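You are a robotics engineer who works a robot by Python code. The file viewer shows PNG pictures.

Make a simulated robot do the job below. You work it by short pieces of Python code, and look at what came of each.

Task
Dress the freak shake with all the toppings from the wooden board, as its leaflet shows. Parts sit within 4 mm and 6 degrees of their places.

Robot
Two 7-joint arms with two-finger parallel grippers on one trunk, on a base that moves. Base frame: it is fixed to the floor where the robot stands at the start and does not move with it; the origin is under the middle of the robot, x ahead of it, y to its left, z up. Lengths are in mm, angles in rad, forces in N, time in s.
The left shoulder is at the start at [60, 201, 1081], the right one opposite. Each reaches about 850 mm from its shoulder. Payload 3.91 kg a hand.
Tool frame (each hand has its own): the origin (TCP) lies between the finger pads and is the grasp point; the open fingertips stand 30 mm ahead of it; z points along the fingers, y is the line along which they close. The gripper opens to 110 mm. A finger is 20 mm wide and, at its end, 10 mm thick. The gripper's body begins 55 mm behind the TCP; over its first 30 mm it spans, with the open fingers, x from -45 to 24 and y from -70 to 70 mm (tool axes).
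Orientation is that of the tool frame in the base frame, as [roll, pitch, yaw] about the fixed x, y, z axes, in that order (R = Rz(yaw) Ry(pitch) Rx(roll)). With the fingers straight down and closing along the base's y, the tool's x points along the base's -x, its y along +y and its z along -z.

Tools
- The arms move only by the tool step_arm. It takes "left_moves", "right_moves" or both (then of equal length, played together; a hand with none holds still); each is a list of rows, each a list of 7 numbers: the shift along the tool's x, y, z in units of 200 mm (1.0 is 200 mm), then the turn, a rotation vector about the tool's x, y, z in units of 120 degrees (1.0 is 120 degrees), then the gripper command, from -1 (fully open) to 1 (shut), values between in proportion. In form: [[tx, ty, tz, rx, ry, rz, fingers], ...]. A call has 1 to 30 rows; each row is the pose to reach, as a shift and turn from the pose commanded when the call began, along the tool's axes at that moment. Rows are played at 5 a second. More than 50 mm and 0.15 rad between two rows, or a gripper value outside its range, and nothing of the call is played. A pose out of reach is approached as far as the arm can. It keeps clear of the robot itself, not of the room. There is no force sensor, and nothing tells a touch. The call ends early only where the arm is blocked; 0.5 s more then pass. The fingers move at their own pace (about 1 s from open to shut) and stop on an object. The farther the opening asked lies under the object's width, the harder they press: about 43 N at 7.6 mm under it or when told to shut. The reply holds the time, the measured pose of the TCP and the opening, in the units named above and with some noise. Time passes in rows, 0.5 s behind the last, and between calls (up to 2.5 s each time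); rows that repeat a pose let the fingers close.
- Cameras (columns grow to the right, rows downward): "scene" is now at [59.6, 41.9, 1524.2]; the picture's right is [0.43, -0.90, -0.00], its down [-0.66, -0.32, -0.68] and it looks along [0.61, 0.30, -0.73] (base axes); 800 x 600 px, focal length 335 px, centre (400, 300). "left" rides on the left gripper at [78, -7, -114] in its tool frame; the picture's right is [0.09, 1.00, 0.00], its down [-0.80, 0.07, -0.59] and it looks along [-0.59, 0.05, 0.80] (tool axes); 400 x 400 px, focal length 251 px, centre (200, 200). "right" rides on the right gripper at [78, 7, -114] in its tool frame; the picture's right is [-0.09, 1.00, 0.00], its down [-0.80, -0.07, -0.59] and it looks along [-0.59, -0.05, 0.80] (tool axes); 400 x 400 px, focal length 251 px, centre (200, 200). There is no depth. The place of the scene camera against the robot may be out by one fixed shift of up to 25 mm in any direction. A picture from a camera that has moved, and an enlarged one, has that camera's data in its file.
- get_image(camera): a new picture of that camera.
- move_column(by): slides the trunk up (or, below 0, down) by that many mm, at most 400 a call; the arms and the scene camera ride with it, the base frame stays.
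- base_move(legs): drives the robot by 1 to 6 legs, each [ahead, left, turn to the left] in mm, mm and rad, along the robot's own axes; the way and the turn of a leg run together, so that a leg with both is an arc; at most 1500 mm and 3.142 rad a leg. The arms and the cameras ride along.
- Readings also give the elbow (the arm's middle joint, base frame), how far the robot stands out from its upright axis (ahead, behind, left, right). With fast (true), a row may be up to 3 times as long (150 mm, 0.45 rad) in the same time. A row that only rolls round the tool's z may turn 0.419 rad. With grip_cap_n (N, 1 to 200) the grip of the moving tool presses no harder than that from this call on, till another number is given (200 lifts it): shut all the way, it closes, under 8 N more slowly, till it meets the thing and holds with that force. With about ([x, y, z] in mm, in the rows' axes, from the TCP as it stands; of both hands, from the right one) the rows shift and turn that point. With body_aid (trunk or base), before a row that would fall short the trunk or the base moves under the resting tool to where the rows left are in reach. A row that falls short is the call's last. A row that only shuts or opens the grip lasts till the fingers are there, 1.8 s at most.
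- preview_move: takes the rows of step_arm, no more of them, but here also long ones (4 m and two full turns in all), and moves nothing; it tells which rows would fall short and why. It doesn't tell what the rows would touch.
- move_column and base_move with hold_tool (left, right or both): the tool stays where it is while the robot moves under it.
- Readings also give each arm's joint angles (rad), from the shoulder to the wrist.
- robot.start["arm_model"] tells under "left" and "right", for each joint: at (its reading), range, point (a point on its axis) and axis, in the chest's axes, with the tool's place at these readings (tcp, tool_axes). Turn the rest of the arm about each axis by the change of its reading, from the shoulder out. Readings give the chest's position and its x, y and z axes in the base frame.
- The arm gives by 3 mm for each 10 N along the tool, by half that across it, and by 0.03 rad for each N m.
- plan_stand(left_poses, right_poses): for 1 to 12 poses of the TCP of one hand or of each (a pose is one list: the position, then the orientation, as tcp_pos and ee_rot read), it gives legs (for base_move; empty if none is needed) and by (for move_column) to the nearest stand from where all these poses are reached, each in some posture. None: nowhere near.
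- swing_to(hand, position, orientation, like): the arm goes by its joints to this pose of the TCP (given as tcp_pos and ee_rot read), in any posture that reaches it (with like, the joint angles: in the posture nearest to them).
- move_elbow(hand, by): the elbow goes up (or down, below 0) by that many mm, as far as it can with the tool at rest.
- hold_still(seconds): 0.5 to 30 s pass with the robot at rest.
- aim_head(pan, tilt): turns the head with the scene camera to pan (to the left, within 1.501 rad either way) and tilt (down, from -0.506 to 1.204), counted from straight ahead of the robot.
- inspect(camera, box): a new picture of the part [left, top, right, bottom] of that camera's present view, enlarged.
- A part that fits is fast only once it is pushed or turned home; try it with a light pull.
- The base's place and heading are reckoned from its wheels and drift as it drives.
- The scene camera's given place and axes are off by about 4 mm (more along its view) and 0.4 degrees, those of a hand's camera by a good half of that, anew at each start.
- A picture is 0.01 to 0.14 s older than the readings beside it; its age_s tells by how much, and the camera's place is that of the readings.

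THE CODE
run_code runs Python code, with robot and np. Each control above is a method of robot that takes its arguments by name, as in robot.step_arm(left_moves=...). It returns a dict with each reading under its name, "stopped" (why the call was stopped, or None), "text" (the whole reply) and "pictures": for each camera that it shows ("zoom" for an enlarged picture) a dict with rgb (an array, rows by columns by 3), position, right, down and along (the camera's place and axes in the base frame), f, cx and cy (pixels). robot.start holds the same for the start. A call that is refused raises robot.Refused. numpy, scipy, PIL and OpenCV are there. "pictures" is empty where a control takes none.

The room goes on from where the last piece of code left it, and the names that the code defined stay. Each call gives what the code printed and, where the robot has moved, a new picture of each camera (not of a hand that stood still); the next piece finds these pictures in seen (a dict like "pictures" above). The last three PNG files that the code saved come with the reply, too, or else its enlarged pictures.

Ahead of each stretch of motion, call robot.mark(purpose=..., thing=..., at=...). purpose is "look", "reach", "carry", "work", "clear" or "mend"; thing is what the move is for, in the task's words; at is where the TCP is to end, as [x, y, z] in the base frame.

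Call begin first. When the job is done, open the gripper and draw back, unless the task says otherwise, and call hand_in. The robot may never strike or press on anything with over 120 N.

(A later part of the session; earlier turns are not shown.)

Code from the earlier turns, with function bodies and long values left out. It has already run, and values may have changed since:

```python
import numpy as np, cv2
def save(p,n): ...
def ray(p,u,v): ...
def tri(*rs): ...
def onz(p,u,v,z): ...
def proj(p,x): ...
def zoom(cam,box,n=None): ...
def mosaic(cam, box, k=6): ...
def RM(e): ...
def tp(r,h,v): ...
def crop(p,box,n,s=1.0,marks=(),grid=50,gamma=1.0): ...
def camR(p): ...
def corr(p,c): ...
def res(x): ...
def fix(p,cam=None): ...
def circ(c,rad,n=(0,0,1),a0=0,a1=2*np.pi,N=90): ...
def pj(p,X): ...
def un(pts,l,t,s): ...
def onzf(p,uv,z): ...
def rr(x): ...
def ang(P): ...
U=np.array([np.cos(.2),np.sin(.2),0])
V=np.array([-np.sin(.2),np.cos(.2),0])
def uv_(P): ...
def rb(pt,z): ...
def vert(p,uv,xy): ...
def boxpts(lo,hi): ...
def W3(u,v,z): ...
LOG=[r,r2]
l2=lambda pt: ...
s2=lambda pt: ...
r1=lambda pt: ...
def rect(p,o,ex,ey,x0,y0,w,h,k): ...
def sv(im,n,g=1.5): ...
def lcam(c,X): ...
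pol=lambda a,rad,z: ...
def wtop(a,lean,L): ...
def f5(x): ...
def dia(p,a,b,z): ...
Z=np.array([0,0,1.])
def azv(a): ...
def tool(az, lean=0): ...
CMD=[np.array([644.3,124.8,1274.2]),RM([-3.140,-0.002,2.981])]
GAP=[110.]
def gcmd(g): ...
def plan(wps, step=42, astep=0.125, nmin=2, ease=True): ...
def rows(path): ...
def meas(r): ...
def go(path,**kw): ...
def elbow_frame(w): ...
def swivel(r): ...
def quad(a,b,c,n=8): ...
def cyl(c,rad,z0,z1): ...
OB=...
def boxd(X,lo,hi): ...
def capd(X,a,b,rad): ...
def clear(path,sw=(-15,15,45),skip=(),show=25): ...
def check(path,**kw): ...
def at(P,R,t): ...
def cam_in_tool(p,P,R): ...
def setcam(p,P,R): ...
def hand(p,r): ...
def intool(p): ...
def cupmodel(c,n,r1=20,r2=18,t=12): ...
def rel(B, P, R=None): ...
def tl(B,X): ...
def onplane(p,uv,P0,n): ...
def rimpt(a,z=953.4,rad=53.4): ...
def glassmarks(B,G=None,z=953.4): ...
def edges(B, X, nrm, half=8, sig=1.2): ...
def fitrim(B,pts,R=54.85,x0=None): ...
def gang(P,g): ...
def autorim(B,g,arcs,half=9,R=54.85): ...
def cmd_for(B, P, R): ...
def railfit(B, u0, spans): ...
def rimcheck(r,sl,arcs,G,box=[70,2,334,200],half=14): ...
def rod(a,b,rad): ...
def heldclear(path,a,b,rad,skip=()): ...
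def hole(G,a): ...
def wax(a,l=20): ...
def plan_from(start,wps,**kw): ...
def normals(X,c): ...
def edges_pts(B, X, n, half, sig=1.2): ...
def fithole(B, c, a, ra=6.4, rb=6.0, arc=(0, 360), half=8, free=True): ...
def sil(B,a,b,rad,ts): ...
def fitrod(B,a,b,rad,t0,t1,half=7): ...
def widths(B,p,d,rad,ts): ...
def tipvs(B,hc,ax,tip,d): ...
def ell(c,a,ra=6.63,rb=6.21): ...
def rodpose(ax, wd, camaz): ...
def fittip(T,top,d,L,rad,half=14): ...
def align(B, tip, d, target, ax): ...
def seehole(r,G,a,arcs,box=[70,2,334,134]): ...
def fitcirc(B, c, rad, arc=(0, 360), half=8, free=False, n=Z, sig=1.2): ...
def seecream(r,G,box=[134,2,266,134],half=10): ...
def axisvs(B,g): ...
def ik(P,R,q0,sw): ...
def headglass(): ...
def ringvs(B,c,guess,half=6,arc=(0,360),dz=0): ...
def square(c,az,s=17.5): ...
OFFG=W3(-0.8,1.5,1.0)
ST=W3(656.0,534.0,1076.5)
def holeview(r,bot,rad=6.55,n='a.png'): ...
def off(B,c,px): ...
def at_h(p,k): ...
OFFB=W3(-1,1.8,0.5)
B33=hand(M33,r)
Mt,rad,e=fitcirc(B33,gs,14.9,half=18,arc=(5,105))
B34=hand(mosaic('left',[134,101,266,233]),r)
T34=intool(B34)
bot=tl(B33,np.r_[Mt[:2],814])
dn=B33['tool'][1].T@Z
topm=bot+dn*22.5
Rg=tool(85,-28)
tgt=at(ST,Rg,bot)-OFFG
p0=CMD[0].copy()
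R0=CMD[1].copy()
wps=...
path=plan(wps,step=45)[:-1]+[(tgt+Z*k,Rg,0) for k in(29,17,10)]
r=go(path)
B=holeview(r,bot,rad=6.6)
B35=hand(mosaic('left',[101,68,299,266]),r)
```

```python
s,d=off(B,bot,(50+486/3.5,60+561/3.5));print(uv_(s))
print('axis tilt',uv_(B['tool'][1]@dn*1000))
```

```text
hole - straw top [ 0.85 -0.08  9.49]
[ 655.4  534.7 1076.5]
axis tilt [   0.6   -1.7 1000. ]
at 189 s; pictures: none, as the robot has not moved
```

```python
Rk=CMD[1].copy();z0=CMD[0][2]-d[2]
p=CMD[0]-np.r_[d[:2],0]*0.75
check([at_h(p,k) for k in (2,-10,-30,-50,-68)]+[(at_h(p,-68)[0],Rk,42)],skip=('marsh',))
r=go([at_h(p,5),at_h(p,2)])
B=holeview(r,bot,rad=6.6)
```

```text
rows 6 wrist reach 508 {'straw/finger': (0.0, 1), 'straw/body': (24.9, 4), 'brownieG/finger': (11.0, 5)}
every row is in reach
t 190.2 at [ 655.4  523.5 1112.6] off [ 0.2 -0.4  0.9] rot [-0.13  0.36  0.18] gap 28.7 elbow [ 513.9  166.9 1412.9] swivel -14 q [0.607, 0.396, -0.901, 1.358, 0.016, 0.731, -2.621] chest z 1144.9
at 190 s; pictures: scene, left, a.png
```

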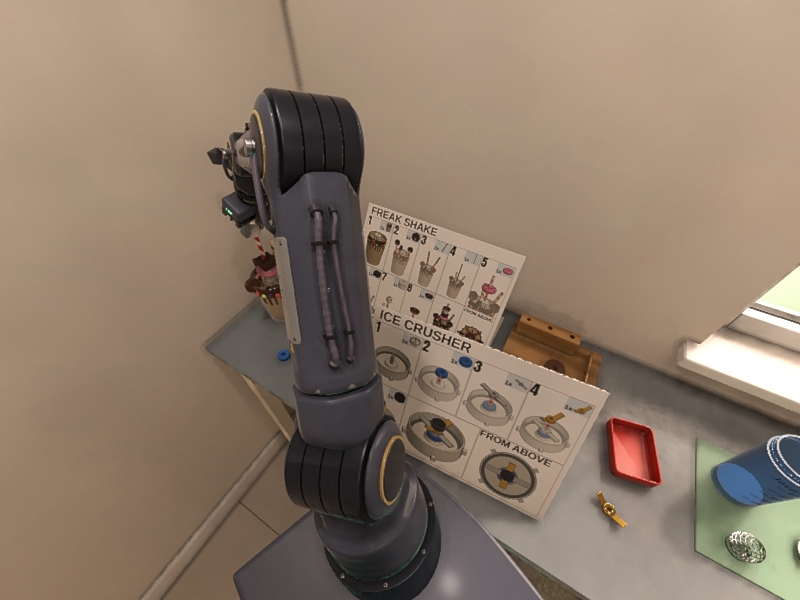

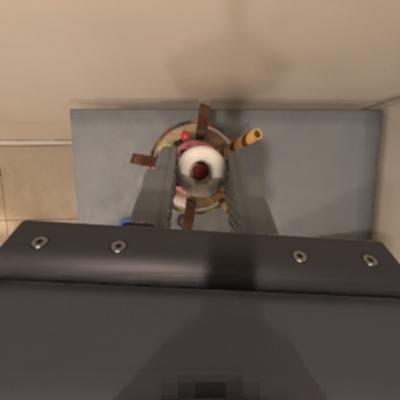

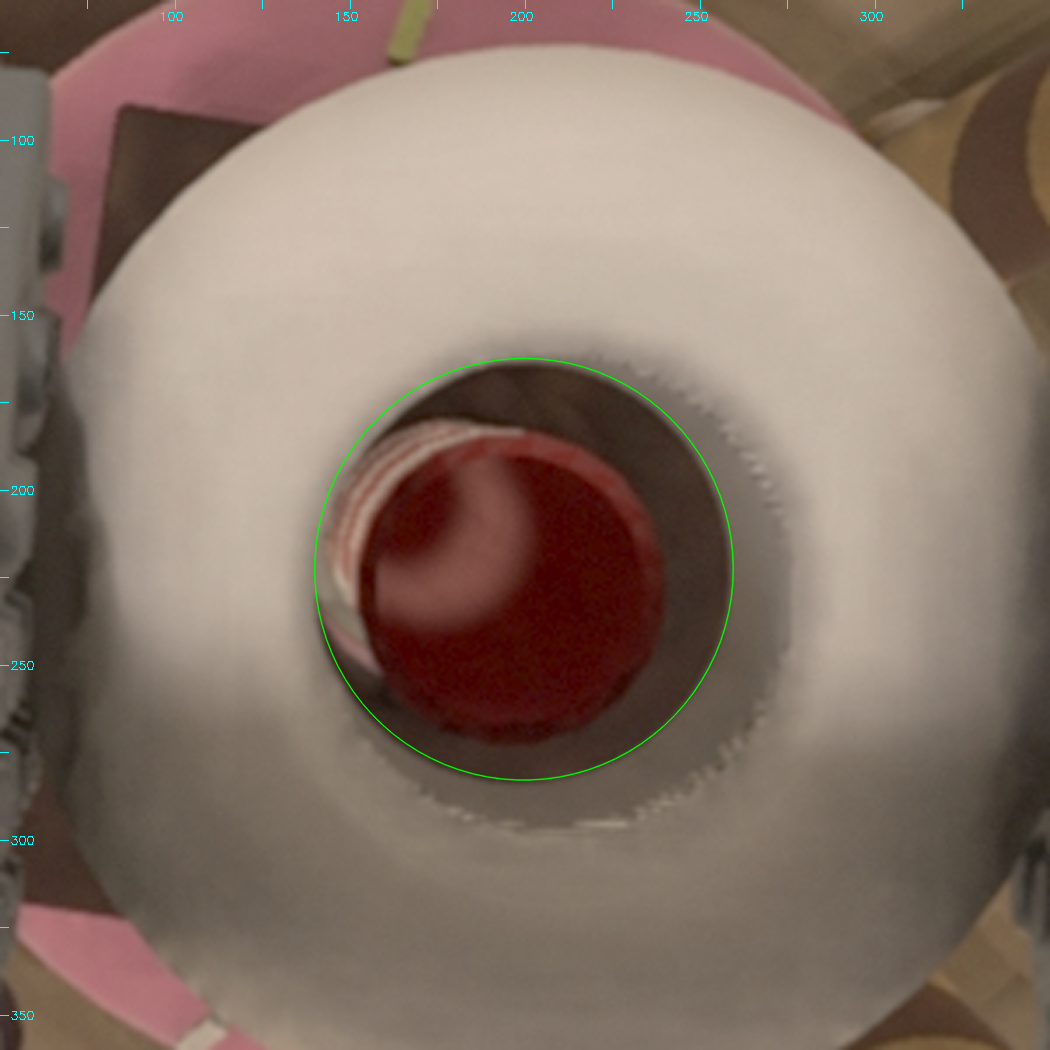

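```python
s,d=off(B,bot,(50+511/3.5,60+587/3.5))
p=CMD[0]-np.r_[d[:2],0]*0.6
r=go([at_h(p,k) for k in (-1.5,-7,-17,-32,-47,-58,-64)])
B=holeview(r,bot,rad=6.6)
B36=hand(mosaic('left',[101,68,299,266]),r)
crop(B36,[0,0,1200,1200],'b.png',0.8,gamma=1.5,grid=50,marks=[pj(intool(B36),circ(topm,14.5,dn))])
print('bottom',uv_(B36['tool'][0]+B36['tool'][1]@bot))
```

```text
hole - straw top [0.32 0.59 2.55]
t 191.9 at [ 655.7  523.9 1047.4] off [0.8 0.2 1.7] rot [-0.    0.36  0.18] gap 28.7 elbow [ 539.5  180.  1393.3] swivel -17 q [0.689, 0.489, -0.829, 1.436, 0.065, 0.567, -2.623] chest z 1144.9
bottom [ 655.7  534.1 1014. ]
at 192 s; pictures: scene, left, a.png, b.png
```

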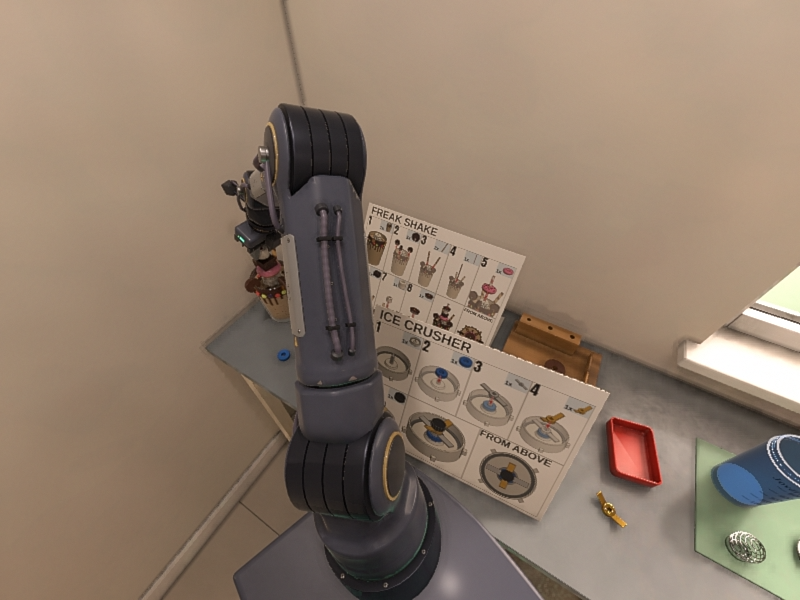

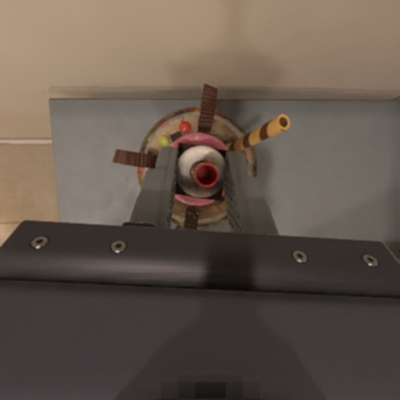

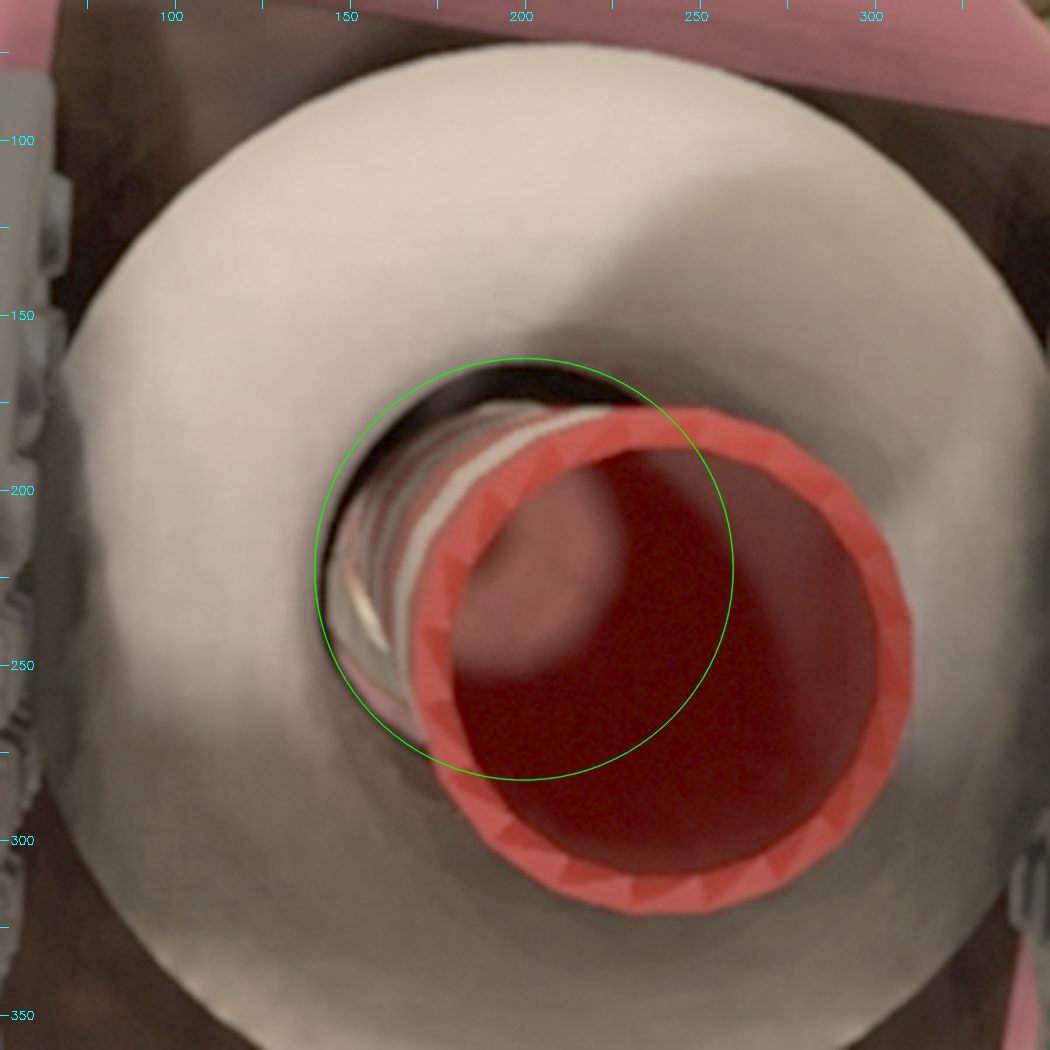

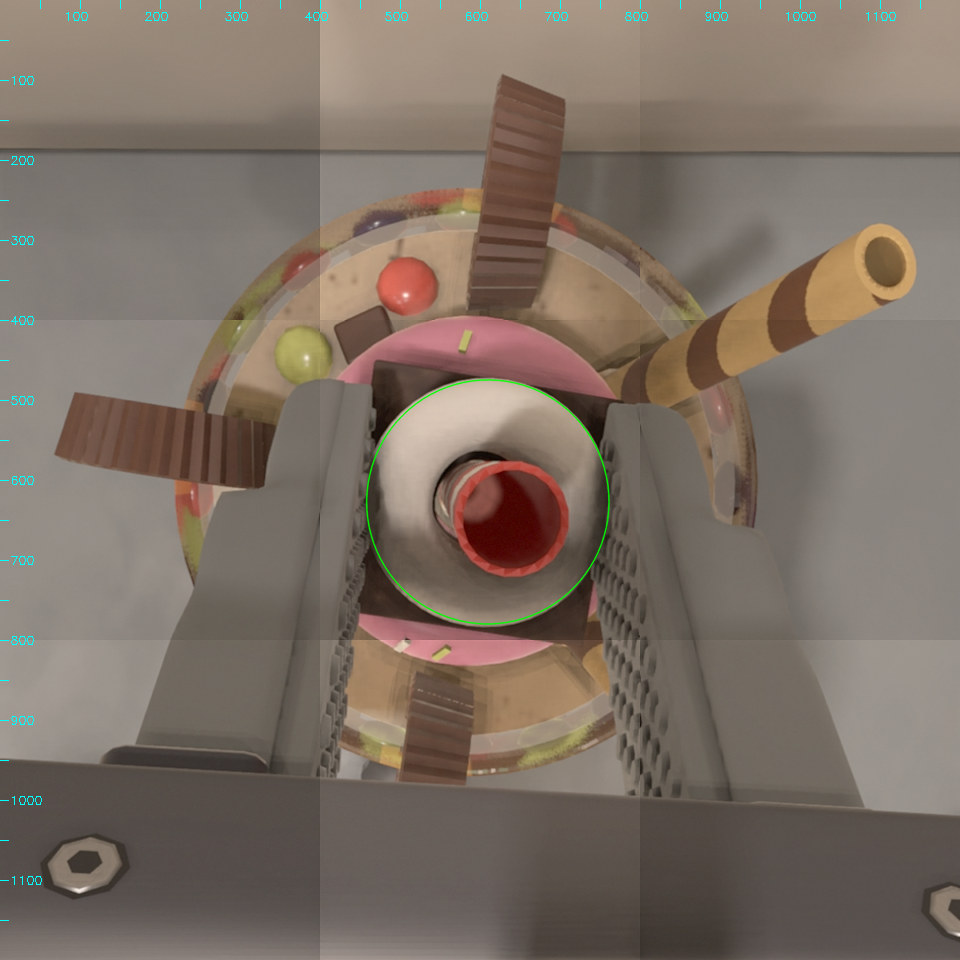

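```python
S=fix(zoom('scene',[500,320,620,410]),'scene')
C0=W3(842.5,-191.5,827)
crop(S,[0,0,800,600],'a.png',1.3,gamma=1.4,grid=50,marks=[pj(S,circ(C0,24.75)),pj(S,circ(C0,6.5))])
dc=np.array([-2,0,24.])
for az in (20,35,50,65,80):
    Rc=tool(az,-28);pc=at(np.r_[C0[:2],825.5],Rc,dc)
    sv=[CMD[0].copy(),CMD[1].copy(),GAP[0]];CMD[0]=pc+Z*30;CMD[1]=Rc;GAP[0]=62
    print(az,end=' ');clear([(pc,Rc,62)],skip=('marsh','cup'),sw=(-15,0,15),show=40)
    CMD[0],CMD[1],GAP[0]=sv
```

```text
20 rows 1 wrist reach 486 {'ice/wrist': (31.9, 0), 'ice/arm-15': (0.6, 0), 'ice/arm0': (9.5, 0), 'ice/arm15': (16.2, 0), 'block/finger': (38.8, 0), 'board/finger': (2.5, 0), 'rail/finger': (15.6, 0)}
35 rows 1 wrist reach 510 {'ice/arm-15': (5.4, 0), 'ice/arm0': (14.7, 0), 'ice/arm15': (22.0, 0), 'block/finger': (30.4, 0), 'board/finger': (2.5, 0), 'rail/finger': (16.9, 0)}
50 rows 1 wrist reach 536 {'ice/arm-15': (13.6, 0), 'ice/arm0': (22.9, 0), 'ice/arm15': (30.6, 0), 'block/finger': (24.8, 0), 'board/finger': (2.5, 0), 'rail/finger': (21.3, 0)}
65 rows 1 wrist reach 563 {'ice/arm-15': (21.8, 0), 'ice/arm0': (31.4, 0), 'ice/arm15': (39.1, 0), 'block/finger': (19.1, 0), 'board/finger': (2.5, 0), 'rail/finger': (28.2, 0)}
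80 rows 1 wrist reach 589 {'ice/arm-15': (27.1, 0), 'ice/arm0': (37.2, 0), 'block/finger': (16.5, 0), 'block/body': (37.5, 0), 'board/finger': (2.4, 0), 'rail/finger': (37.3, 0)}
at 192 s; pictures: a.png
```

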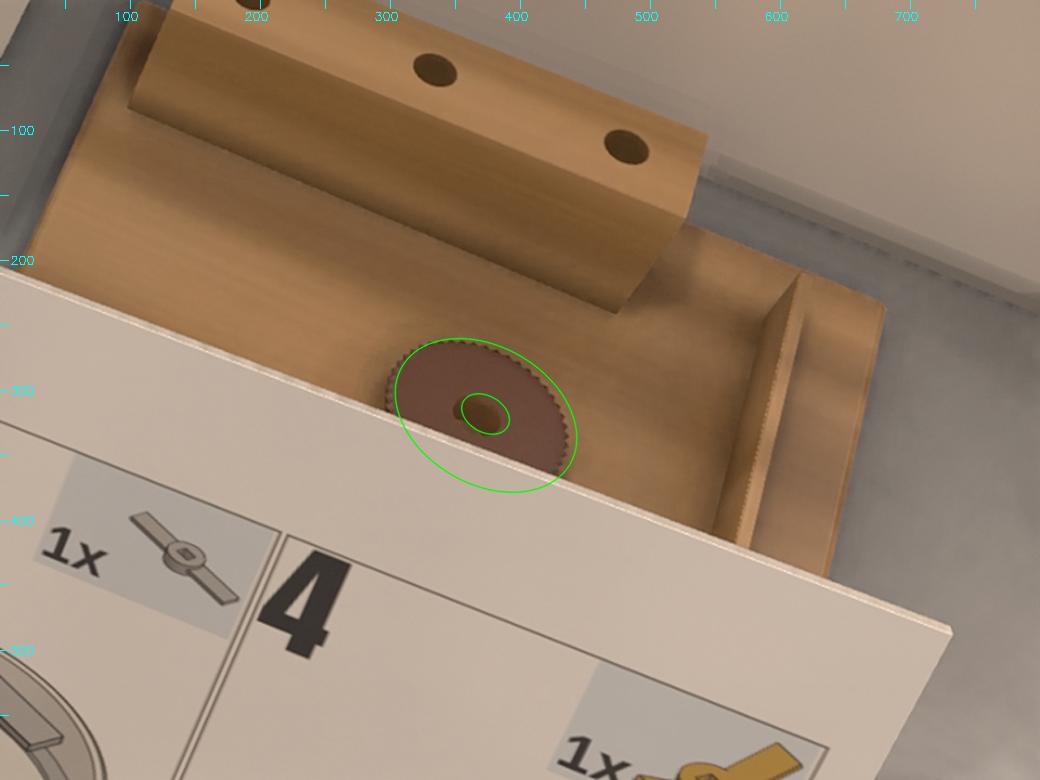

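```python
p=CMD[0].copy()
pp=at_h(p,-69.3)[0]
r=go([at_h(p,-67.5),at_h(p,-69.3)])
Bq=hand(mosaic('left',[167,134,233,200]),r);print('bottom',uv_(Bq['tool'][0]+Bq['tool'][1]@bot))
robot.mark(purpose='clear',thing='marshmallow',at=[float(x) for x in (pp+Z*100-V*35).round(1)])
r=go([(pp,Rk,42)])
B37=hand(mosaic('left',[101,68,299,266]),r)
crop(B37,[300,300,900,900],'b.png',1.6,gamma=1.5,grid=50,marks=[pj(intool(B37),circ(topm,14.5,dn))])
```

```text
t 192.6 at [ 655.2  523.5 1040.9] off [ 0.2 -0.1  0.5] rot [-0.13  0.3   0.18] gap 28.7 elbow [ 540.   182.9 1387.1] swivel -17 q [0.698, 0.499, -0.82, 1.438, 0.07, 0.555, -2.623] chest z 1145.0
bottom [ 655.6  534.  1007.9]
t 193.2 at [ 654.8  523.4 1041. ] off [-0.1 -0.2  0.6] rot [-0.    0.3   0.18] gap 42.6 elbow [ 540.   182.9 1387.1] swivel -17 q [0.698, 0.499, -0.82, 1.438, 0.068, 0.555, -2.623] chest z 1144.9
at 193 s; pictures: scene, left, b.png
```

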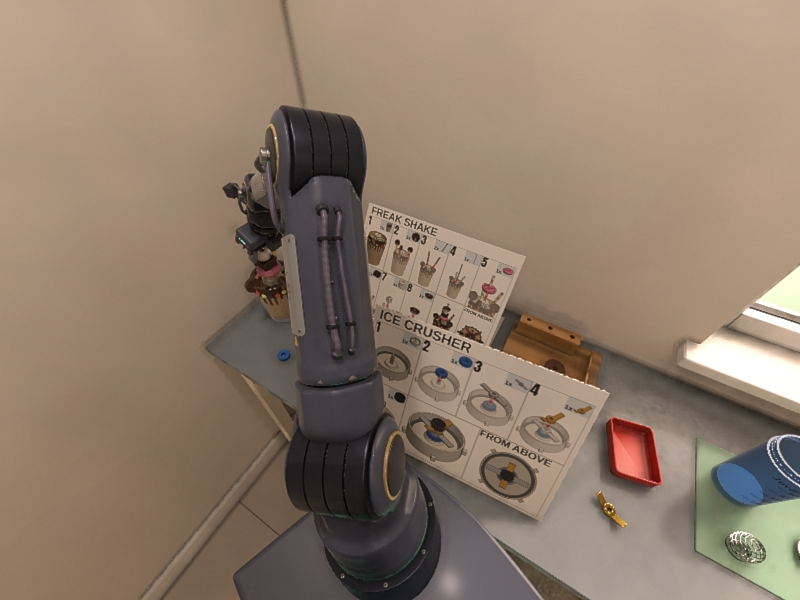

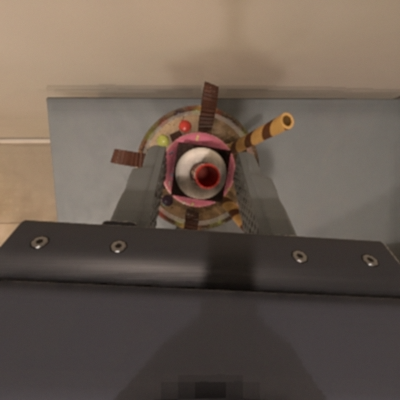

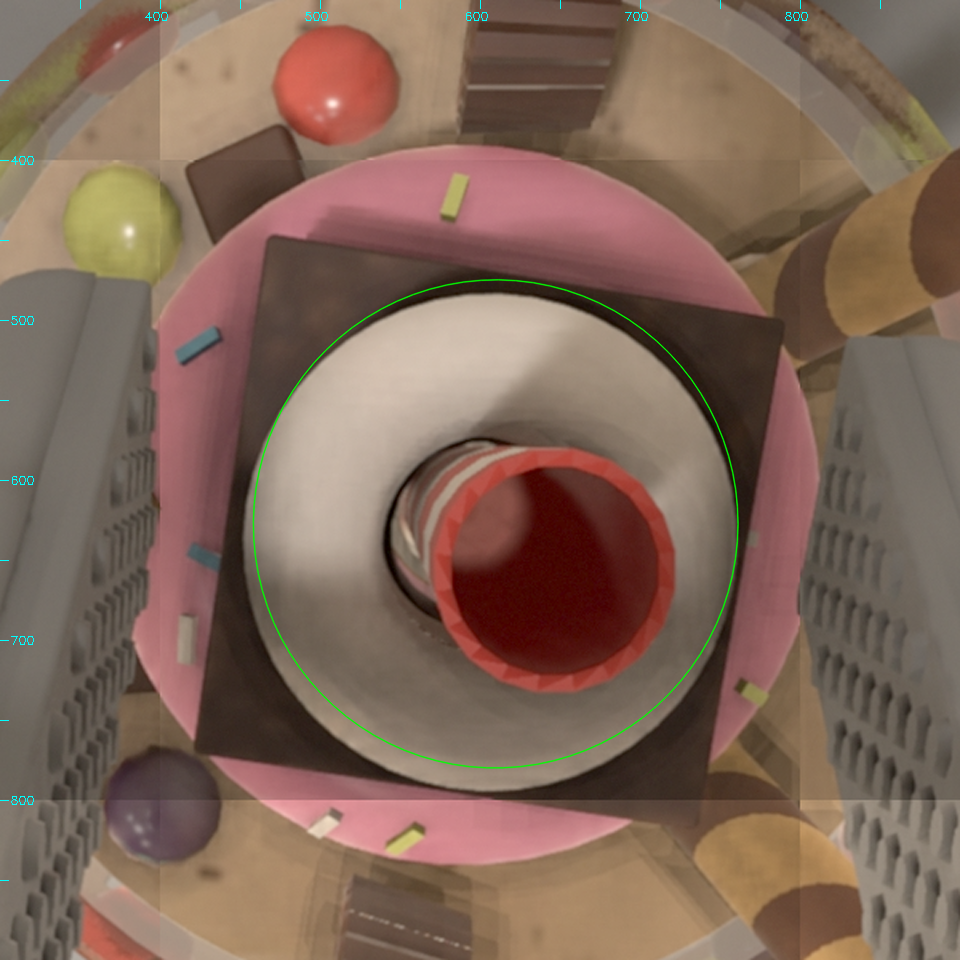

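```python
p0=CMD[0].copy();Rc=tool(68,-28)
C0=W3(842,-190.5,827)
hov=at(np.r_[C0[:2],826.5],Rc,dc)-OFFB+Z*30
wps=[(p0+Z*40,Rk,44),(p0+Z*100-V*35,Rk,50),(W3(680,400,1170),tool(82,-28),58),(W3(760,60,1160),tool(73,-28),64),(W3(825,-150,1085),Rc,64),(hov+Z*90,Rc,64),(hov,Rc,64)]
path=plan(wps,step=45)
for p,R,g in path: print(uv_(p),round(g))
OB.pop('marsh',None)
check(path,show=35)
```

```text
[ 655.   523.6 1064.1] 43
[ 655.   516.4 1106. ] 46
[ 655.   489.8 1139.5] 50
[ 663.   452.5 1159.1] 54
[ 676.3  412.8 1169.2] 57
[ 687.3  371.2 1169.9] 59
[ 697.4  329.2 1169.5] 59
[ 707.   287.2 1168.8] 60
[ 716.3  245.1 1167.9] 61
[ 725.6  203.  1166.6] 61
[ 735.1  160.9 1165. ] 62
[ 744.9  119.  1163.2] 63
[ 755.4   77.2 1161. ] 64
[ 766.8   35.7 1157.6] 64
[ 779.    -5.  1150.3] 64
[ 791.6  -44.8 1139.4] 64
[ 804.   -83.5 1125. ] 64
[ 815.9 -120.5 1106.5] 64
[ 826.1 -153.8 1081.2] 64
[ 833.  -177.9 1046.2] 64
[ 837.6 -194.6 1006.8] 64
[ 839.4 -201.1  964.4] 64
[ 839.4 -201.1  921.3] 64
[ 839.4 -201.1  891.1] 64
[ 839.4 -201.1  878.1] 64
rows 25 wrist reach 564 {'block/finger': (20.2, 24), 'cup/finger': (19.8, 24), 'board/finger': (32.9, 24), 'wafL/finger': (31.8, 0), 'straw/finger': (16.1, 0), 'straw/body': (34.4, 0), 'brownieG/finger': (19.6, 0)}
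every row is in reach
at 193 s; pictures: scene
```

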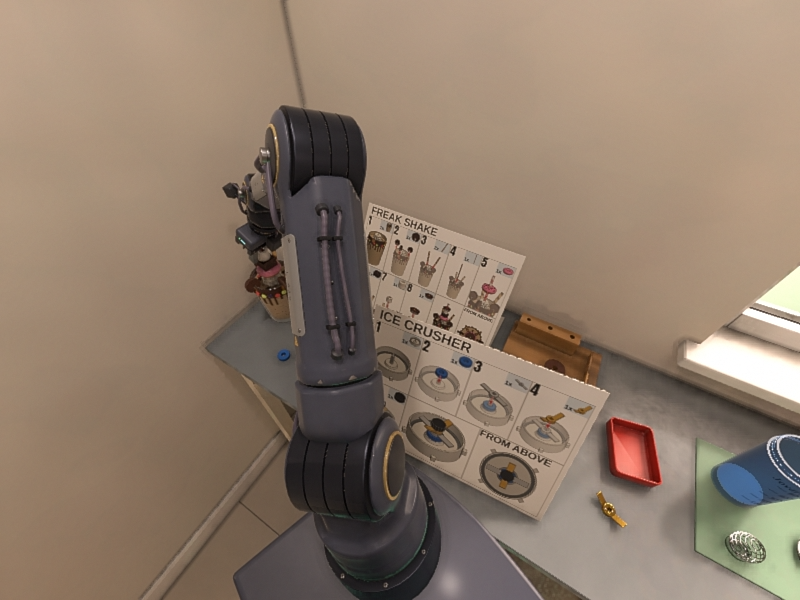

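```python
robot.mark(purpose='reach',thing='top peanut butter cup',at=[float(x) for x in (hov-Z*30).round(1)])
r=go(path)
B38=hand(mosaic('left',[101,68,299,266]),r)
Ch,rh,e=fitcirc(B38,C0,6.5,half=25,free=True);print(uv_(Ch),rh,e)
crop(B38,[200,200,1000,1000],'a.png',1.25,gamma=1.5,grid=50,marks=[pj(B38,circ(Ch,rh)),pj(B38,circ(Ch,24.75))])
crop(fix(zoom('scene',[215,215,335,305]),'scene'),[0,0,800,600],'b.png',1.3,gamma=1.4,grid=0)
```

```text
t 199.4 at [ 838.8 -197.8  877.5] off [-0.6  3.3 -0.6] rot [-0.06  0.07  0.04] gap 63.4 elbow [ 591.3 -168.6 1262.2] swivel -10 q [-0.45, 1.36, -0.511, 1.066, -0.361, 1.021, -1.093] chest z 1143.2
[ 842.4 -188.5  827. ] 6.51 0.029
at 199 s; pictures: scene, left, a.png, b.png
```

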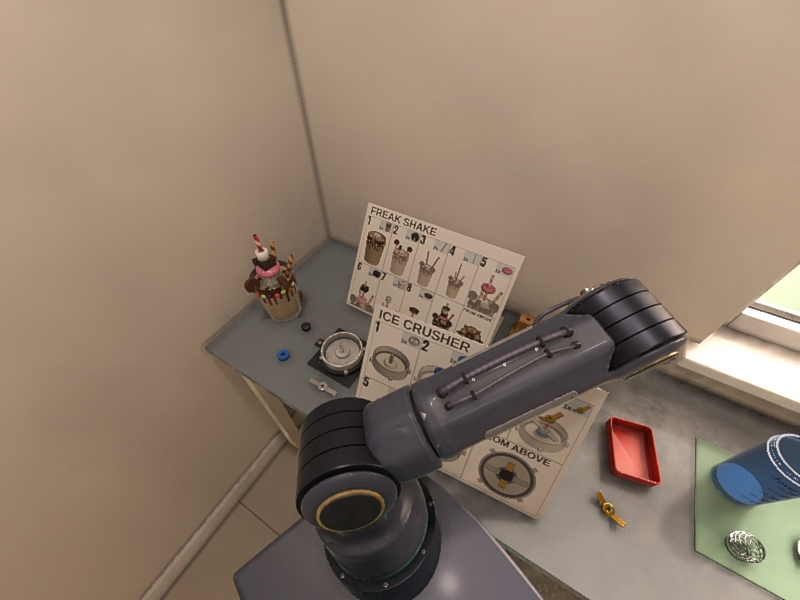

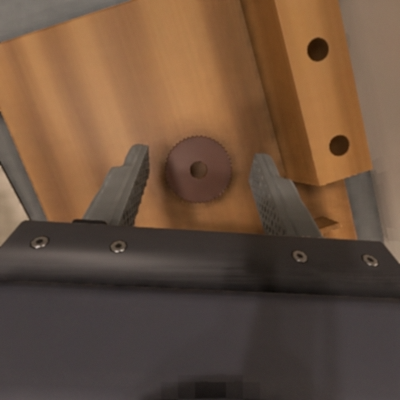

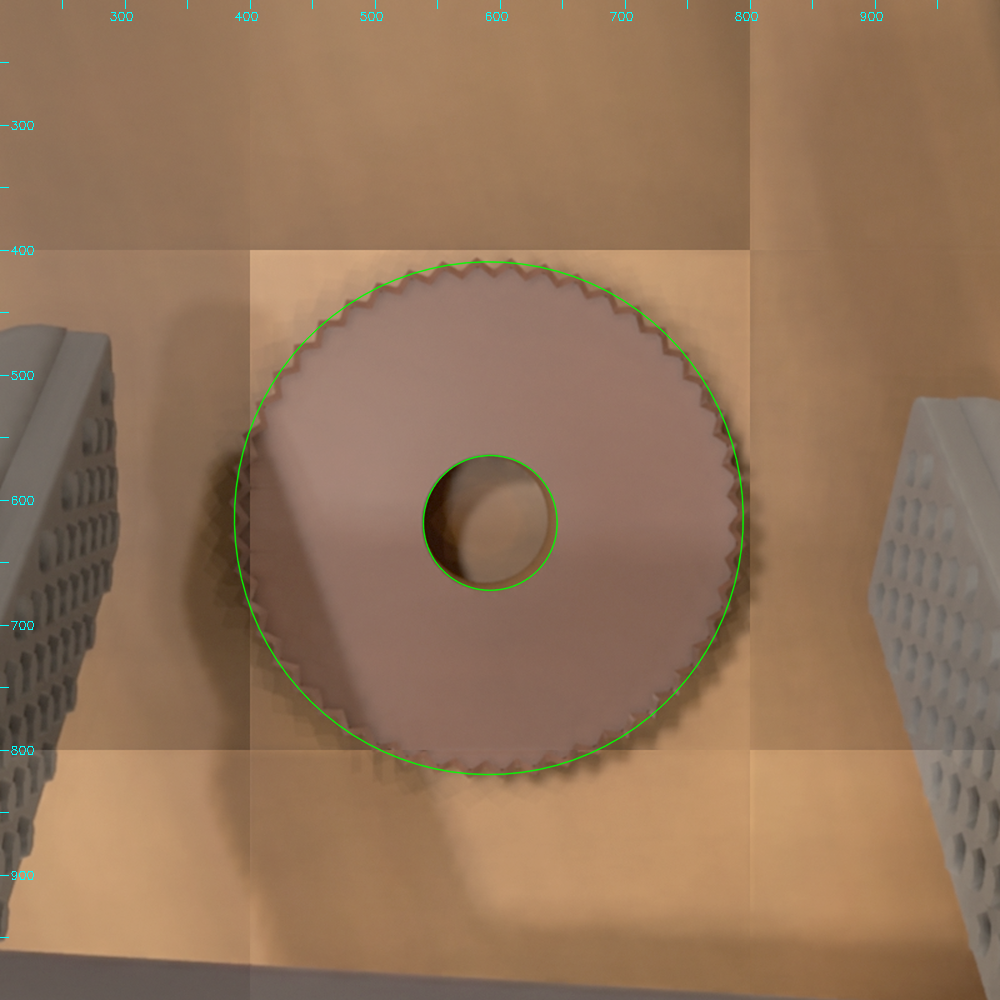

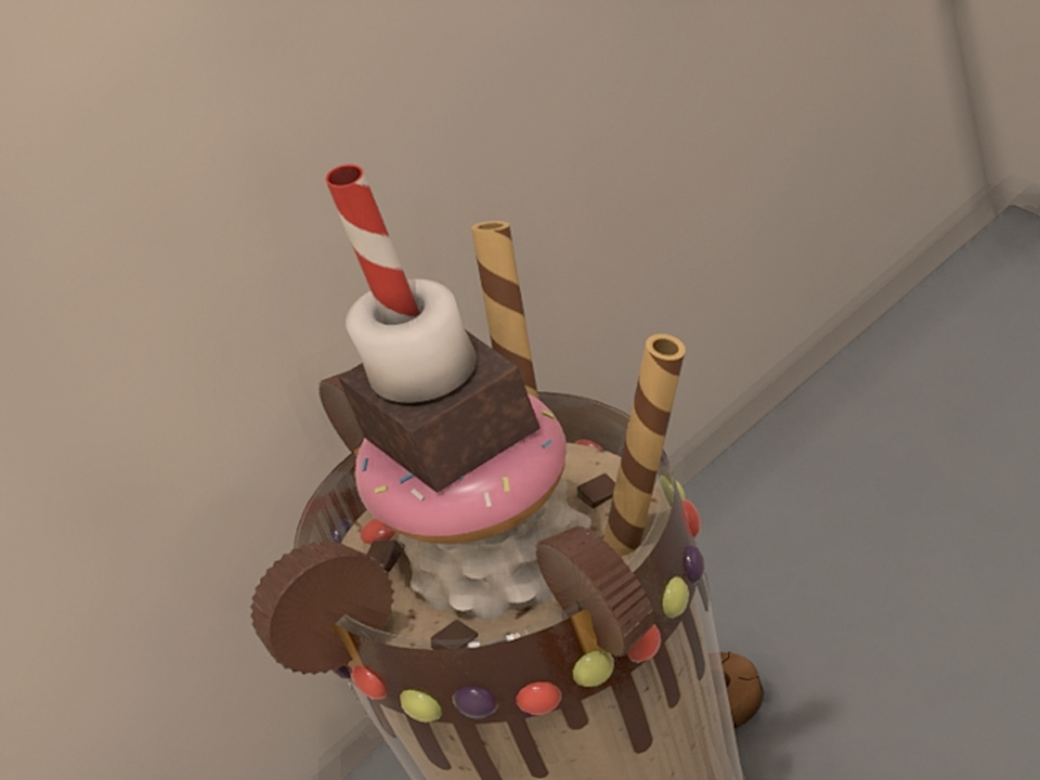

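```python
P=at(np.r_[Ch[:2],826.7],Rc,dc)
c=rel(B38,P);print(uv_(c-CMD[0]))
path=[(c+Z*k,Rc,g) for k,g in((21,63),(9,61),(2,60),(0,60))]
check(path,skip=())
r=go(path)
B39=hand(mosaic('left',[101,68,299,266]),r)
Ch2,rh,e=fitcirc(B39,Ch,6.5,half=20,free=True);print(uv_(Ch2),rh,e,tl(B39,Ch2),'tcp',uv_(B39['tool'][0]),uv_(P))
crop(B39,[200,200,1000,1000],'a.png',1.25,gamma=1.5,grid=50,marks=[pj(B39,circ(Ch2,rh)),pj(B39,circ(Ch2,24.75))])
```

```text
[ -0.2  -0.8 -29.1]
rows 4 wrist reach 569 {'ice/arm-15': (23.8, 3), 'block/finger': (17.6, 1), 'cup/finger': (3.2, 2), 'board/finger': (3.8, 3)}
every row is in reach
t 200.8 at [ 838.7 -199.   850.6] off [-0.5  2.9  1.6] rot [ 0.15  0.25 -0.01] gap 60.5 elbow [ 599.1 -172.2 1238.9] swivel -10 q [-0.428, 1.426, -0.506, 1.021, -0.363, 1.005, -1.075] chest z 1143.2
[ 842.3 -188.4  827. ] 6.56 0.018 [-2.496 -0.791 25.893] tcp [ 839.4 -198.1  851. ] [ 838.8 -197.3  848.8]
at 201 s; pictures: scene, left, a.png
```

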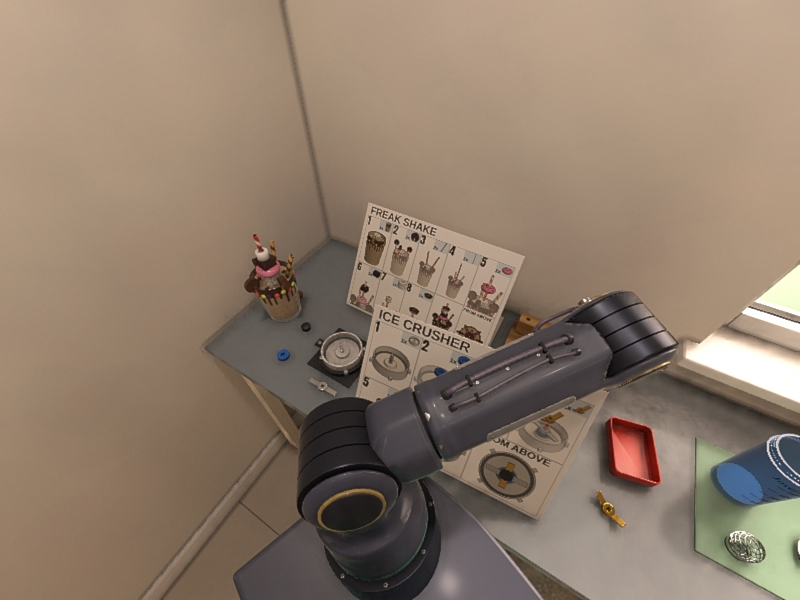

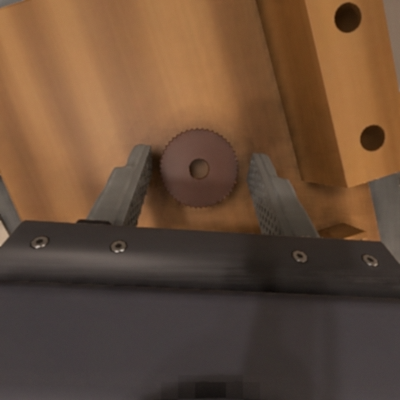

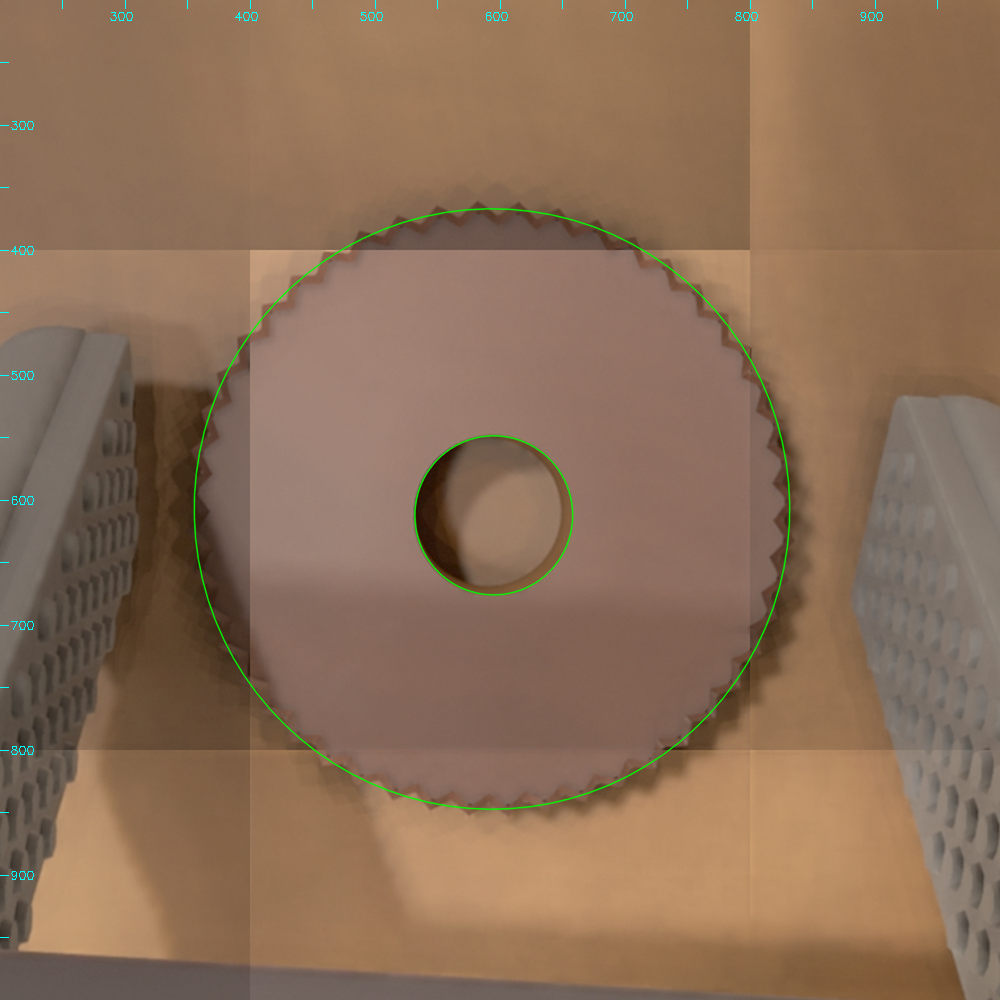

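```python
c=CMD[0]-Z*2.0+Rc[:,1]*(-0.4)
r=go([(c,Rc,56),(c,Rc,0)],grip_cap_n=12)
B40=hand(mosaic('left',[101,68,299,266]),r);T40=intool(B40)
Ch3,rh,e=fitcirc(B40,Ch2,6.5,half=20,free=True);print(uv_(Ch3),rh,e,tl(B40,Ch3),'tcp',uv_(B40['tool'][0]))
crop(B40,[200,200,1000,1000],'a.png',1.25,gamma=1.5,grid=50,marks=[pj(B40,circ(Ch3,rh)),pj(B40,circ(Ch3,24.75)),pj(B40,circ(Ch3-Z*13,rh))])
```

```text
t 202.1 at [ 839.1 -199.   847.3] off [0.2 2.8 0.3] rot [ 0.15  0.25 -0.01] gap 47.5 elbow [ 601.2 -172.7 1236.5] swivel -9 q [-0.428, 1.428, -0.506, 1.026, -0.365, 0.998, -1.072] chest z 1143.2
[ 842.8 -187.6  827. ] 6.05 0.044 [-0.45  -0.404 23.755] tcp [ 839.2 -197.9  848.1]
at 202 s; pictures: scene, left, a.png
```

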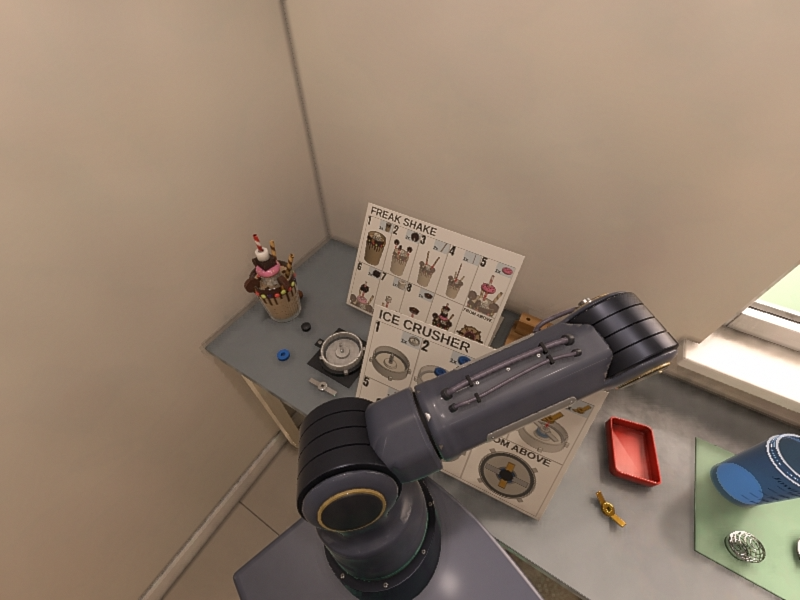

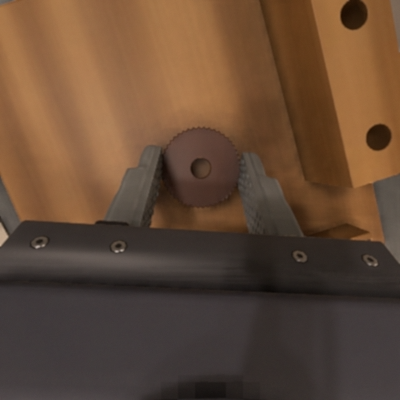

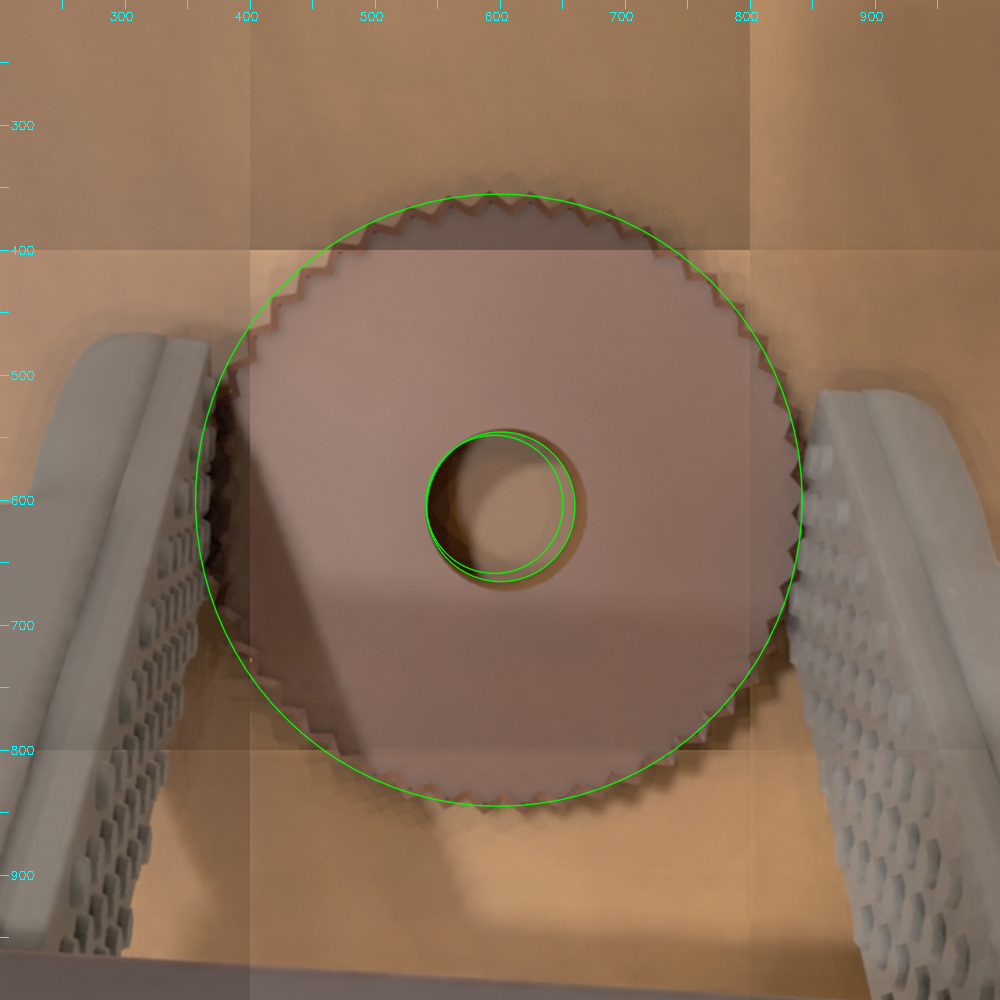

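```python
Ct=onzf(B40,(604.8,607.2),827);Ct,rh,e=fitcirc(B40,Ct,6.55,half=3,free=True);print(uv_(Ct),rh,e)
topc=tl(B40,Ct);dn=B40['tool'][1].T@Z;bot=topc-dn*13;print(topc,bot)
crop(B40,[450,450,750,750],'a.png',3.3,gamma=1.5,grid=50,marks=[pj(T40,circ(topc,6.55,dn)),pj(T40,circ(bot,6.55,dn))])
OB.pop('cup',None)
Rg=tool(85,-28)
tgt=at(ST,Rg,bot)-OFFG-W3(0.6,0,0)
p0=CMD[0].copy();R0=CMD[1].copy()
wps=[(p0+Z*30,R0,0),(p0+Z*110,R0,0),(W3(825,-140,1085),tool(69,-28),0),(W3(760,60,1160),tool(73,-28),0),(W3(680,400,1175),tool(82,-28),0),(tgt+Z*40-V*6,Rg,0)]
path=plan(wps,step=45)[:-1]+[(tgt+Z*k,Rg,0) for k in(29,17,10)]
check(path,show=35);heldclear(path,bot,topc,25)
print('wafer tops',[uv_(OB[k][np.argmax(OB[k][:,2])]) for k in('wafL','wafR')])
sv=[CMD[0].copy(),CMD[1].copy(),GAP[0]];CMD[0]=tgt;CMD[1]=Rg;GAP[0]=48
clear([(tgt-Z*45,Rg,48),(tgt-Z*45,Rg,60),(tgt+Z*10,Rg,60)],show=40)
CMD[0],CMD[1],GAP[0]=sv
```

```text
[ 843.3 -188.   827. ] 6.53 0.024
[-0.618  0.155 23.662] [-6.775  0.205 35.111]
rows 25 wrist reach 567 {'ice/arm-15': (29.8, 0), 'board/finger': (14.0, 0), 'straw/finger': (11.7, 24)}
every row is in reach
held {'board': (-1.8, 0), 'straw': (-15.8, 24)}
wafer tops [array([ 707.3,  560.7, 1010.4]), array([ 695.3,  489.5, 1010.4])]
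rows 3 wrist reach 508 {'wafL/finger': (39.0, 1), 'straw/finger': (18.8, 0), 'brownieG/finger': (29.1, 0)}
at 202 s; pictures: scene, a.png
```

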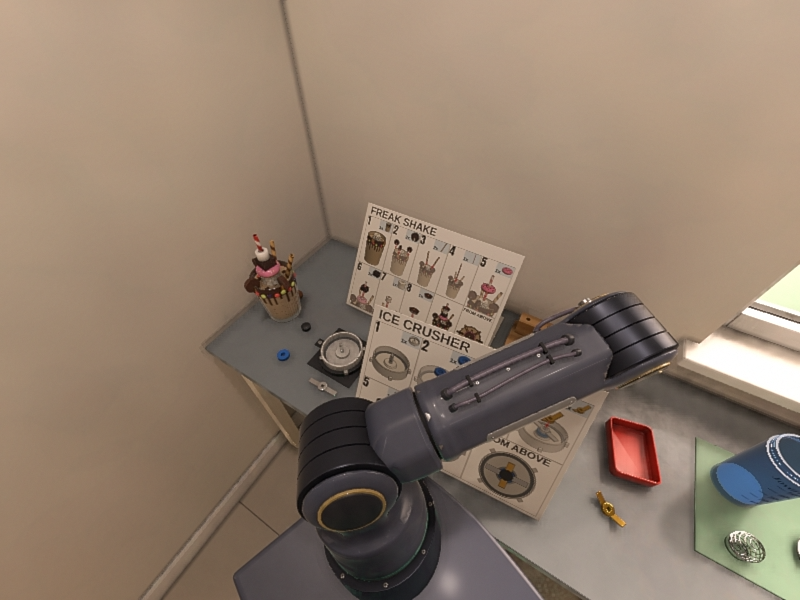

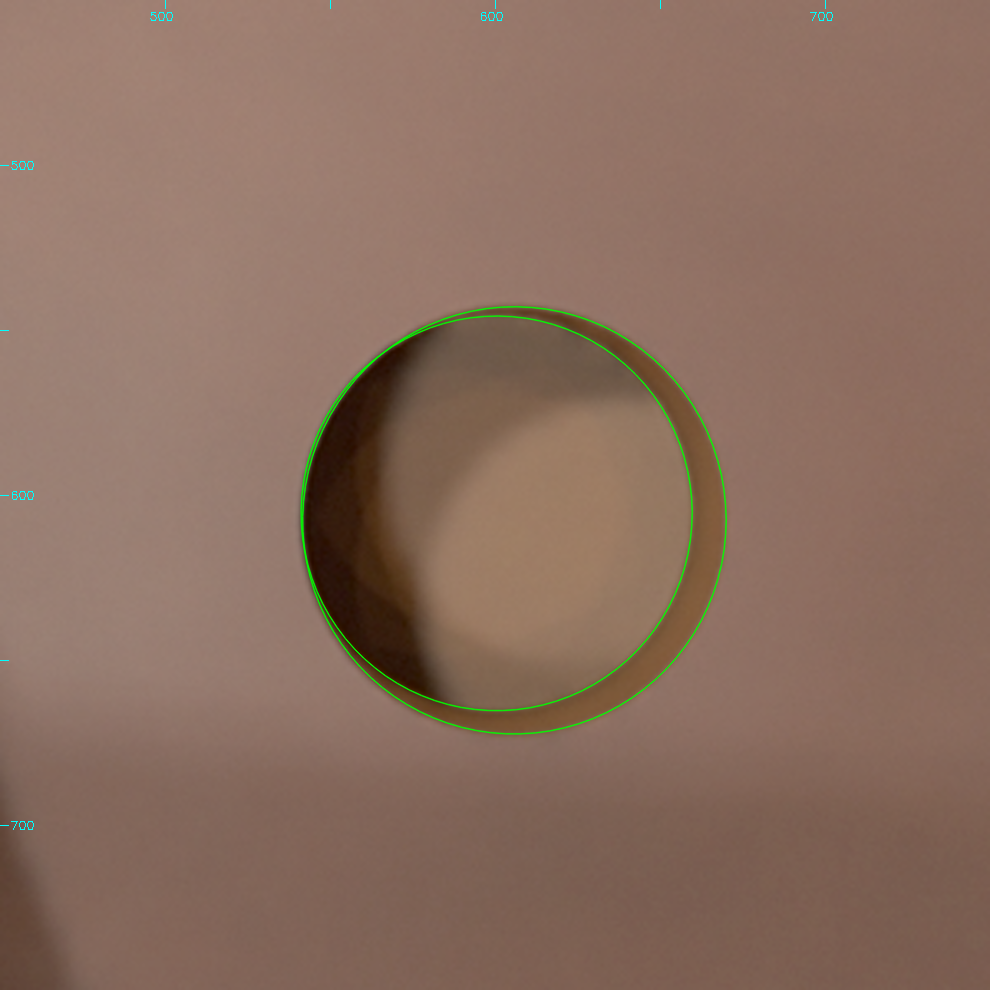

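```python
robot.mark(purpose='carry',thing='top peanut butter cup',at=[float(x) for x in (tgt-Z*45).round(1)])
r=go(path)
B=holeview(r,bot,rad=6.55)
B41=hand(mosaic('left',[101,68,299,266]),r)
crop(B41,[200,200,1000,1000],'b.png',1.25,gamma=1.6,grid=50,marks=[pj(intool(B41),circ(topc,24.75,dn)),pj(intool(B41),circ(topc,6.55,dn))])
```

```text
t 208.3 at [ 656.3  523.6 1120.8] off [1.2 1.5 1.1] rot [-0.14 -0.15  0.23] gap 47.5 elbow [ 519.   165.1 1415.7] swivel -16 q [0.585, 0.394, -0.93, 1.346, 0.037, 0.757, -2.637] chest z 1145.4
at 208 s; pictures: scene, left, a.png, b.png
```

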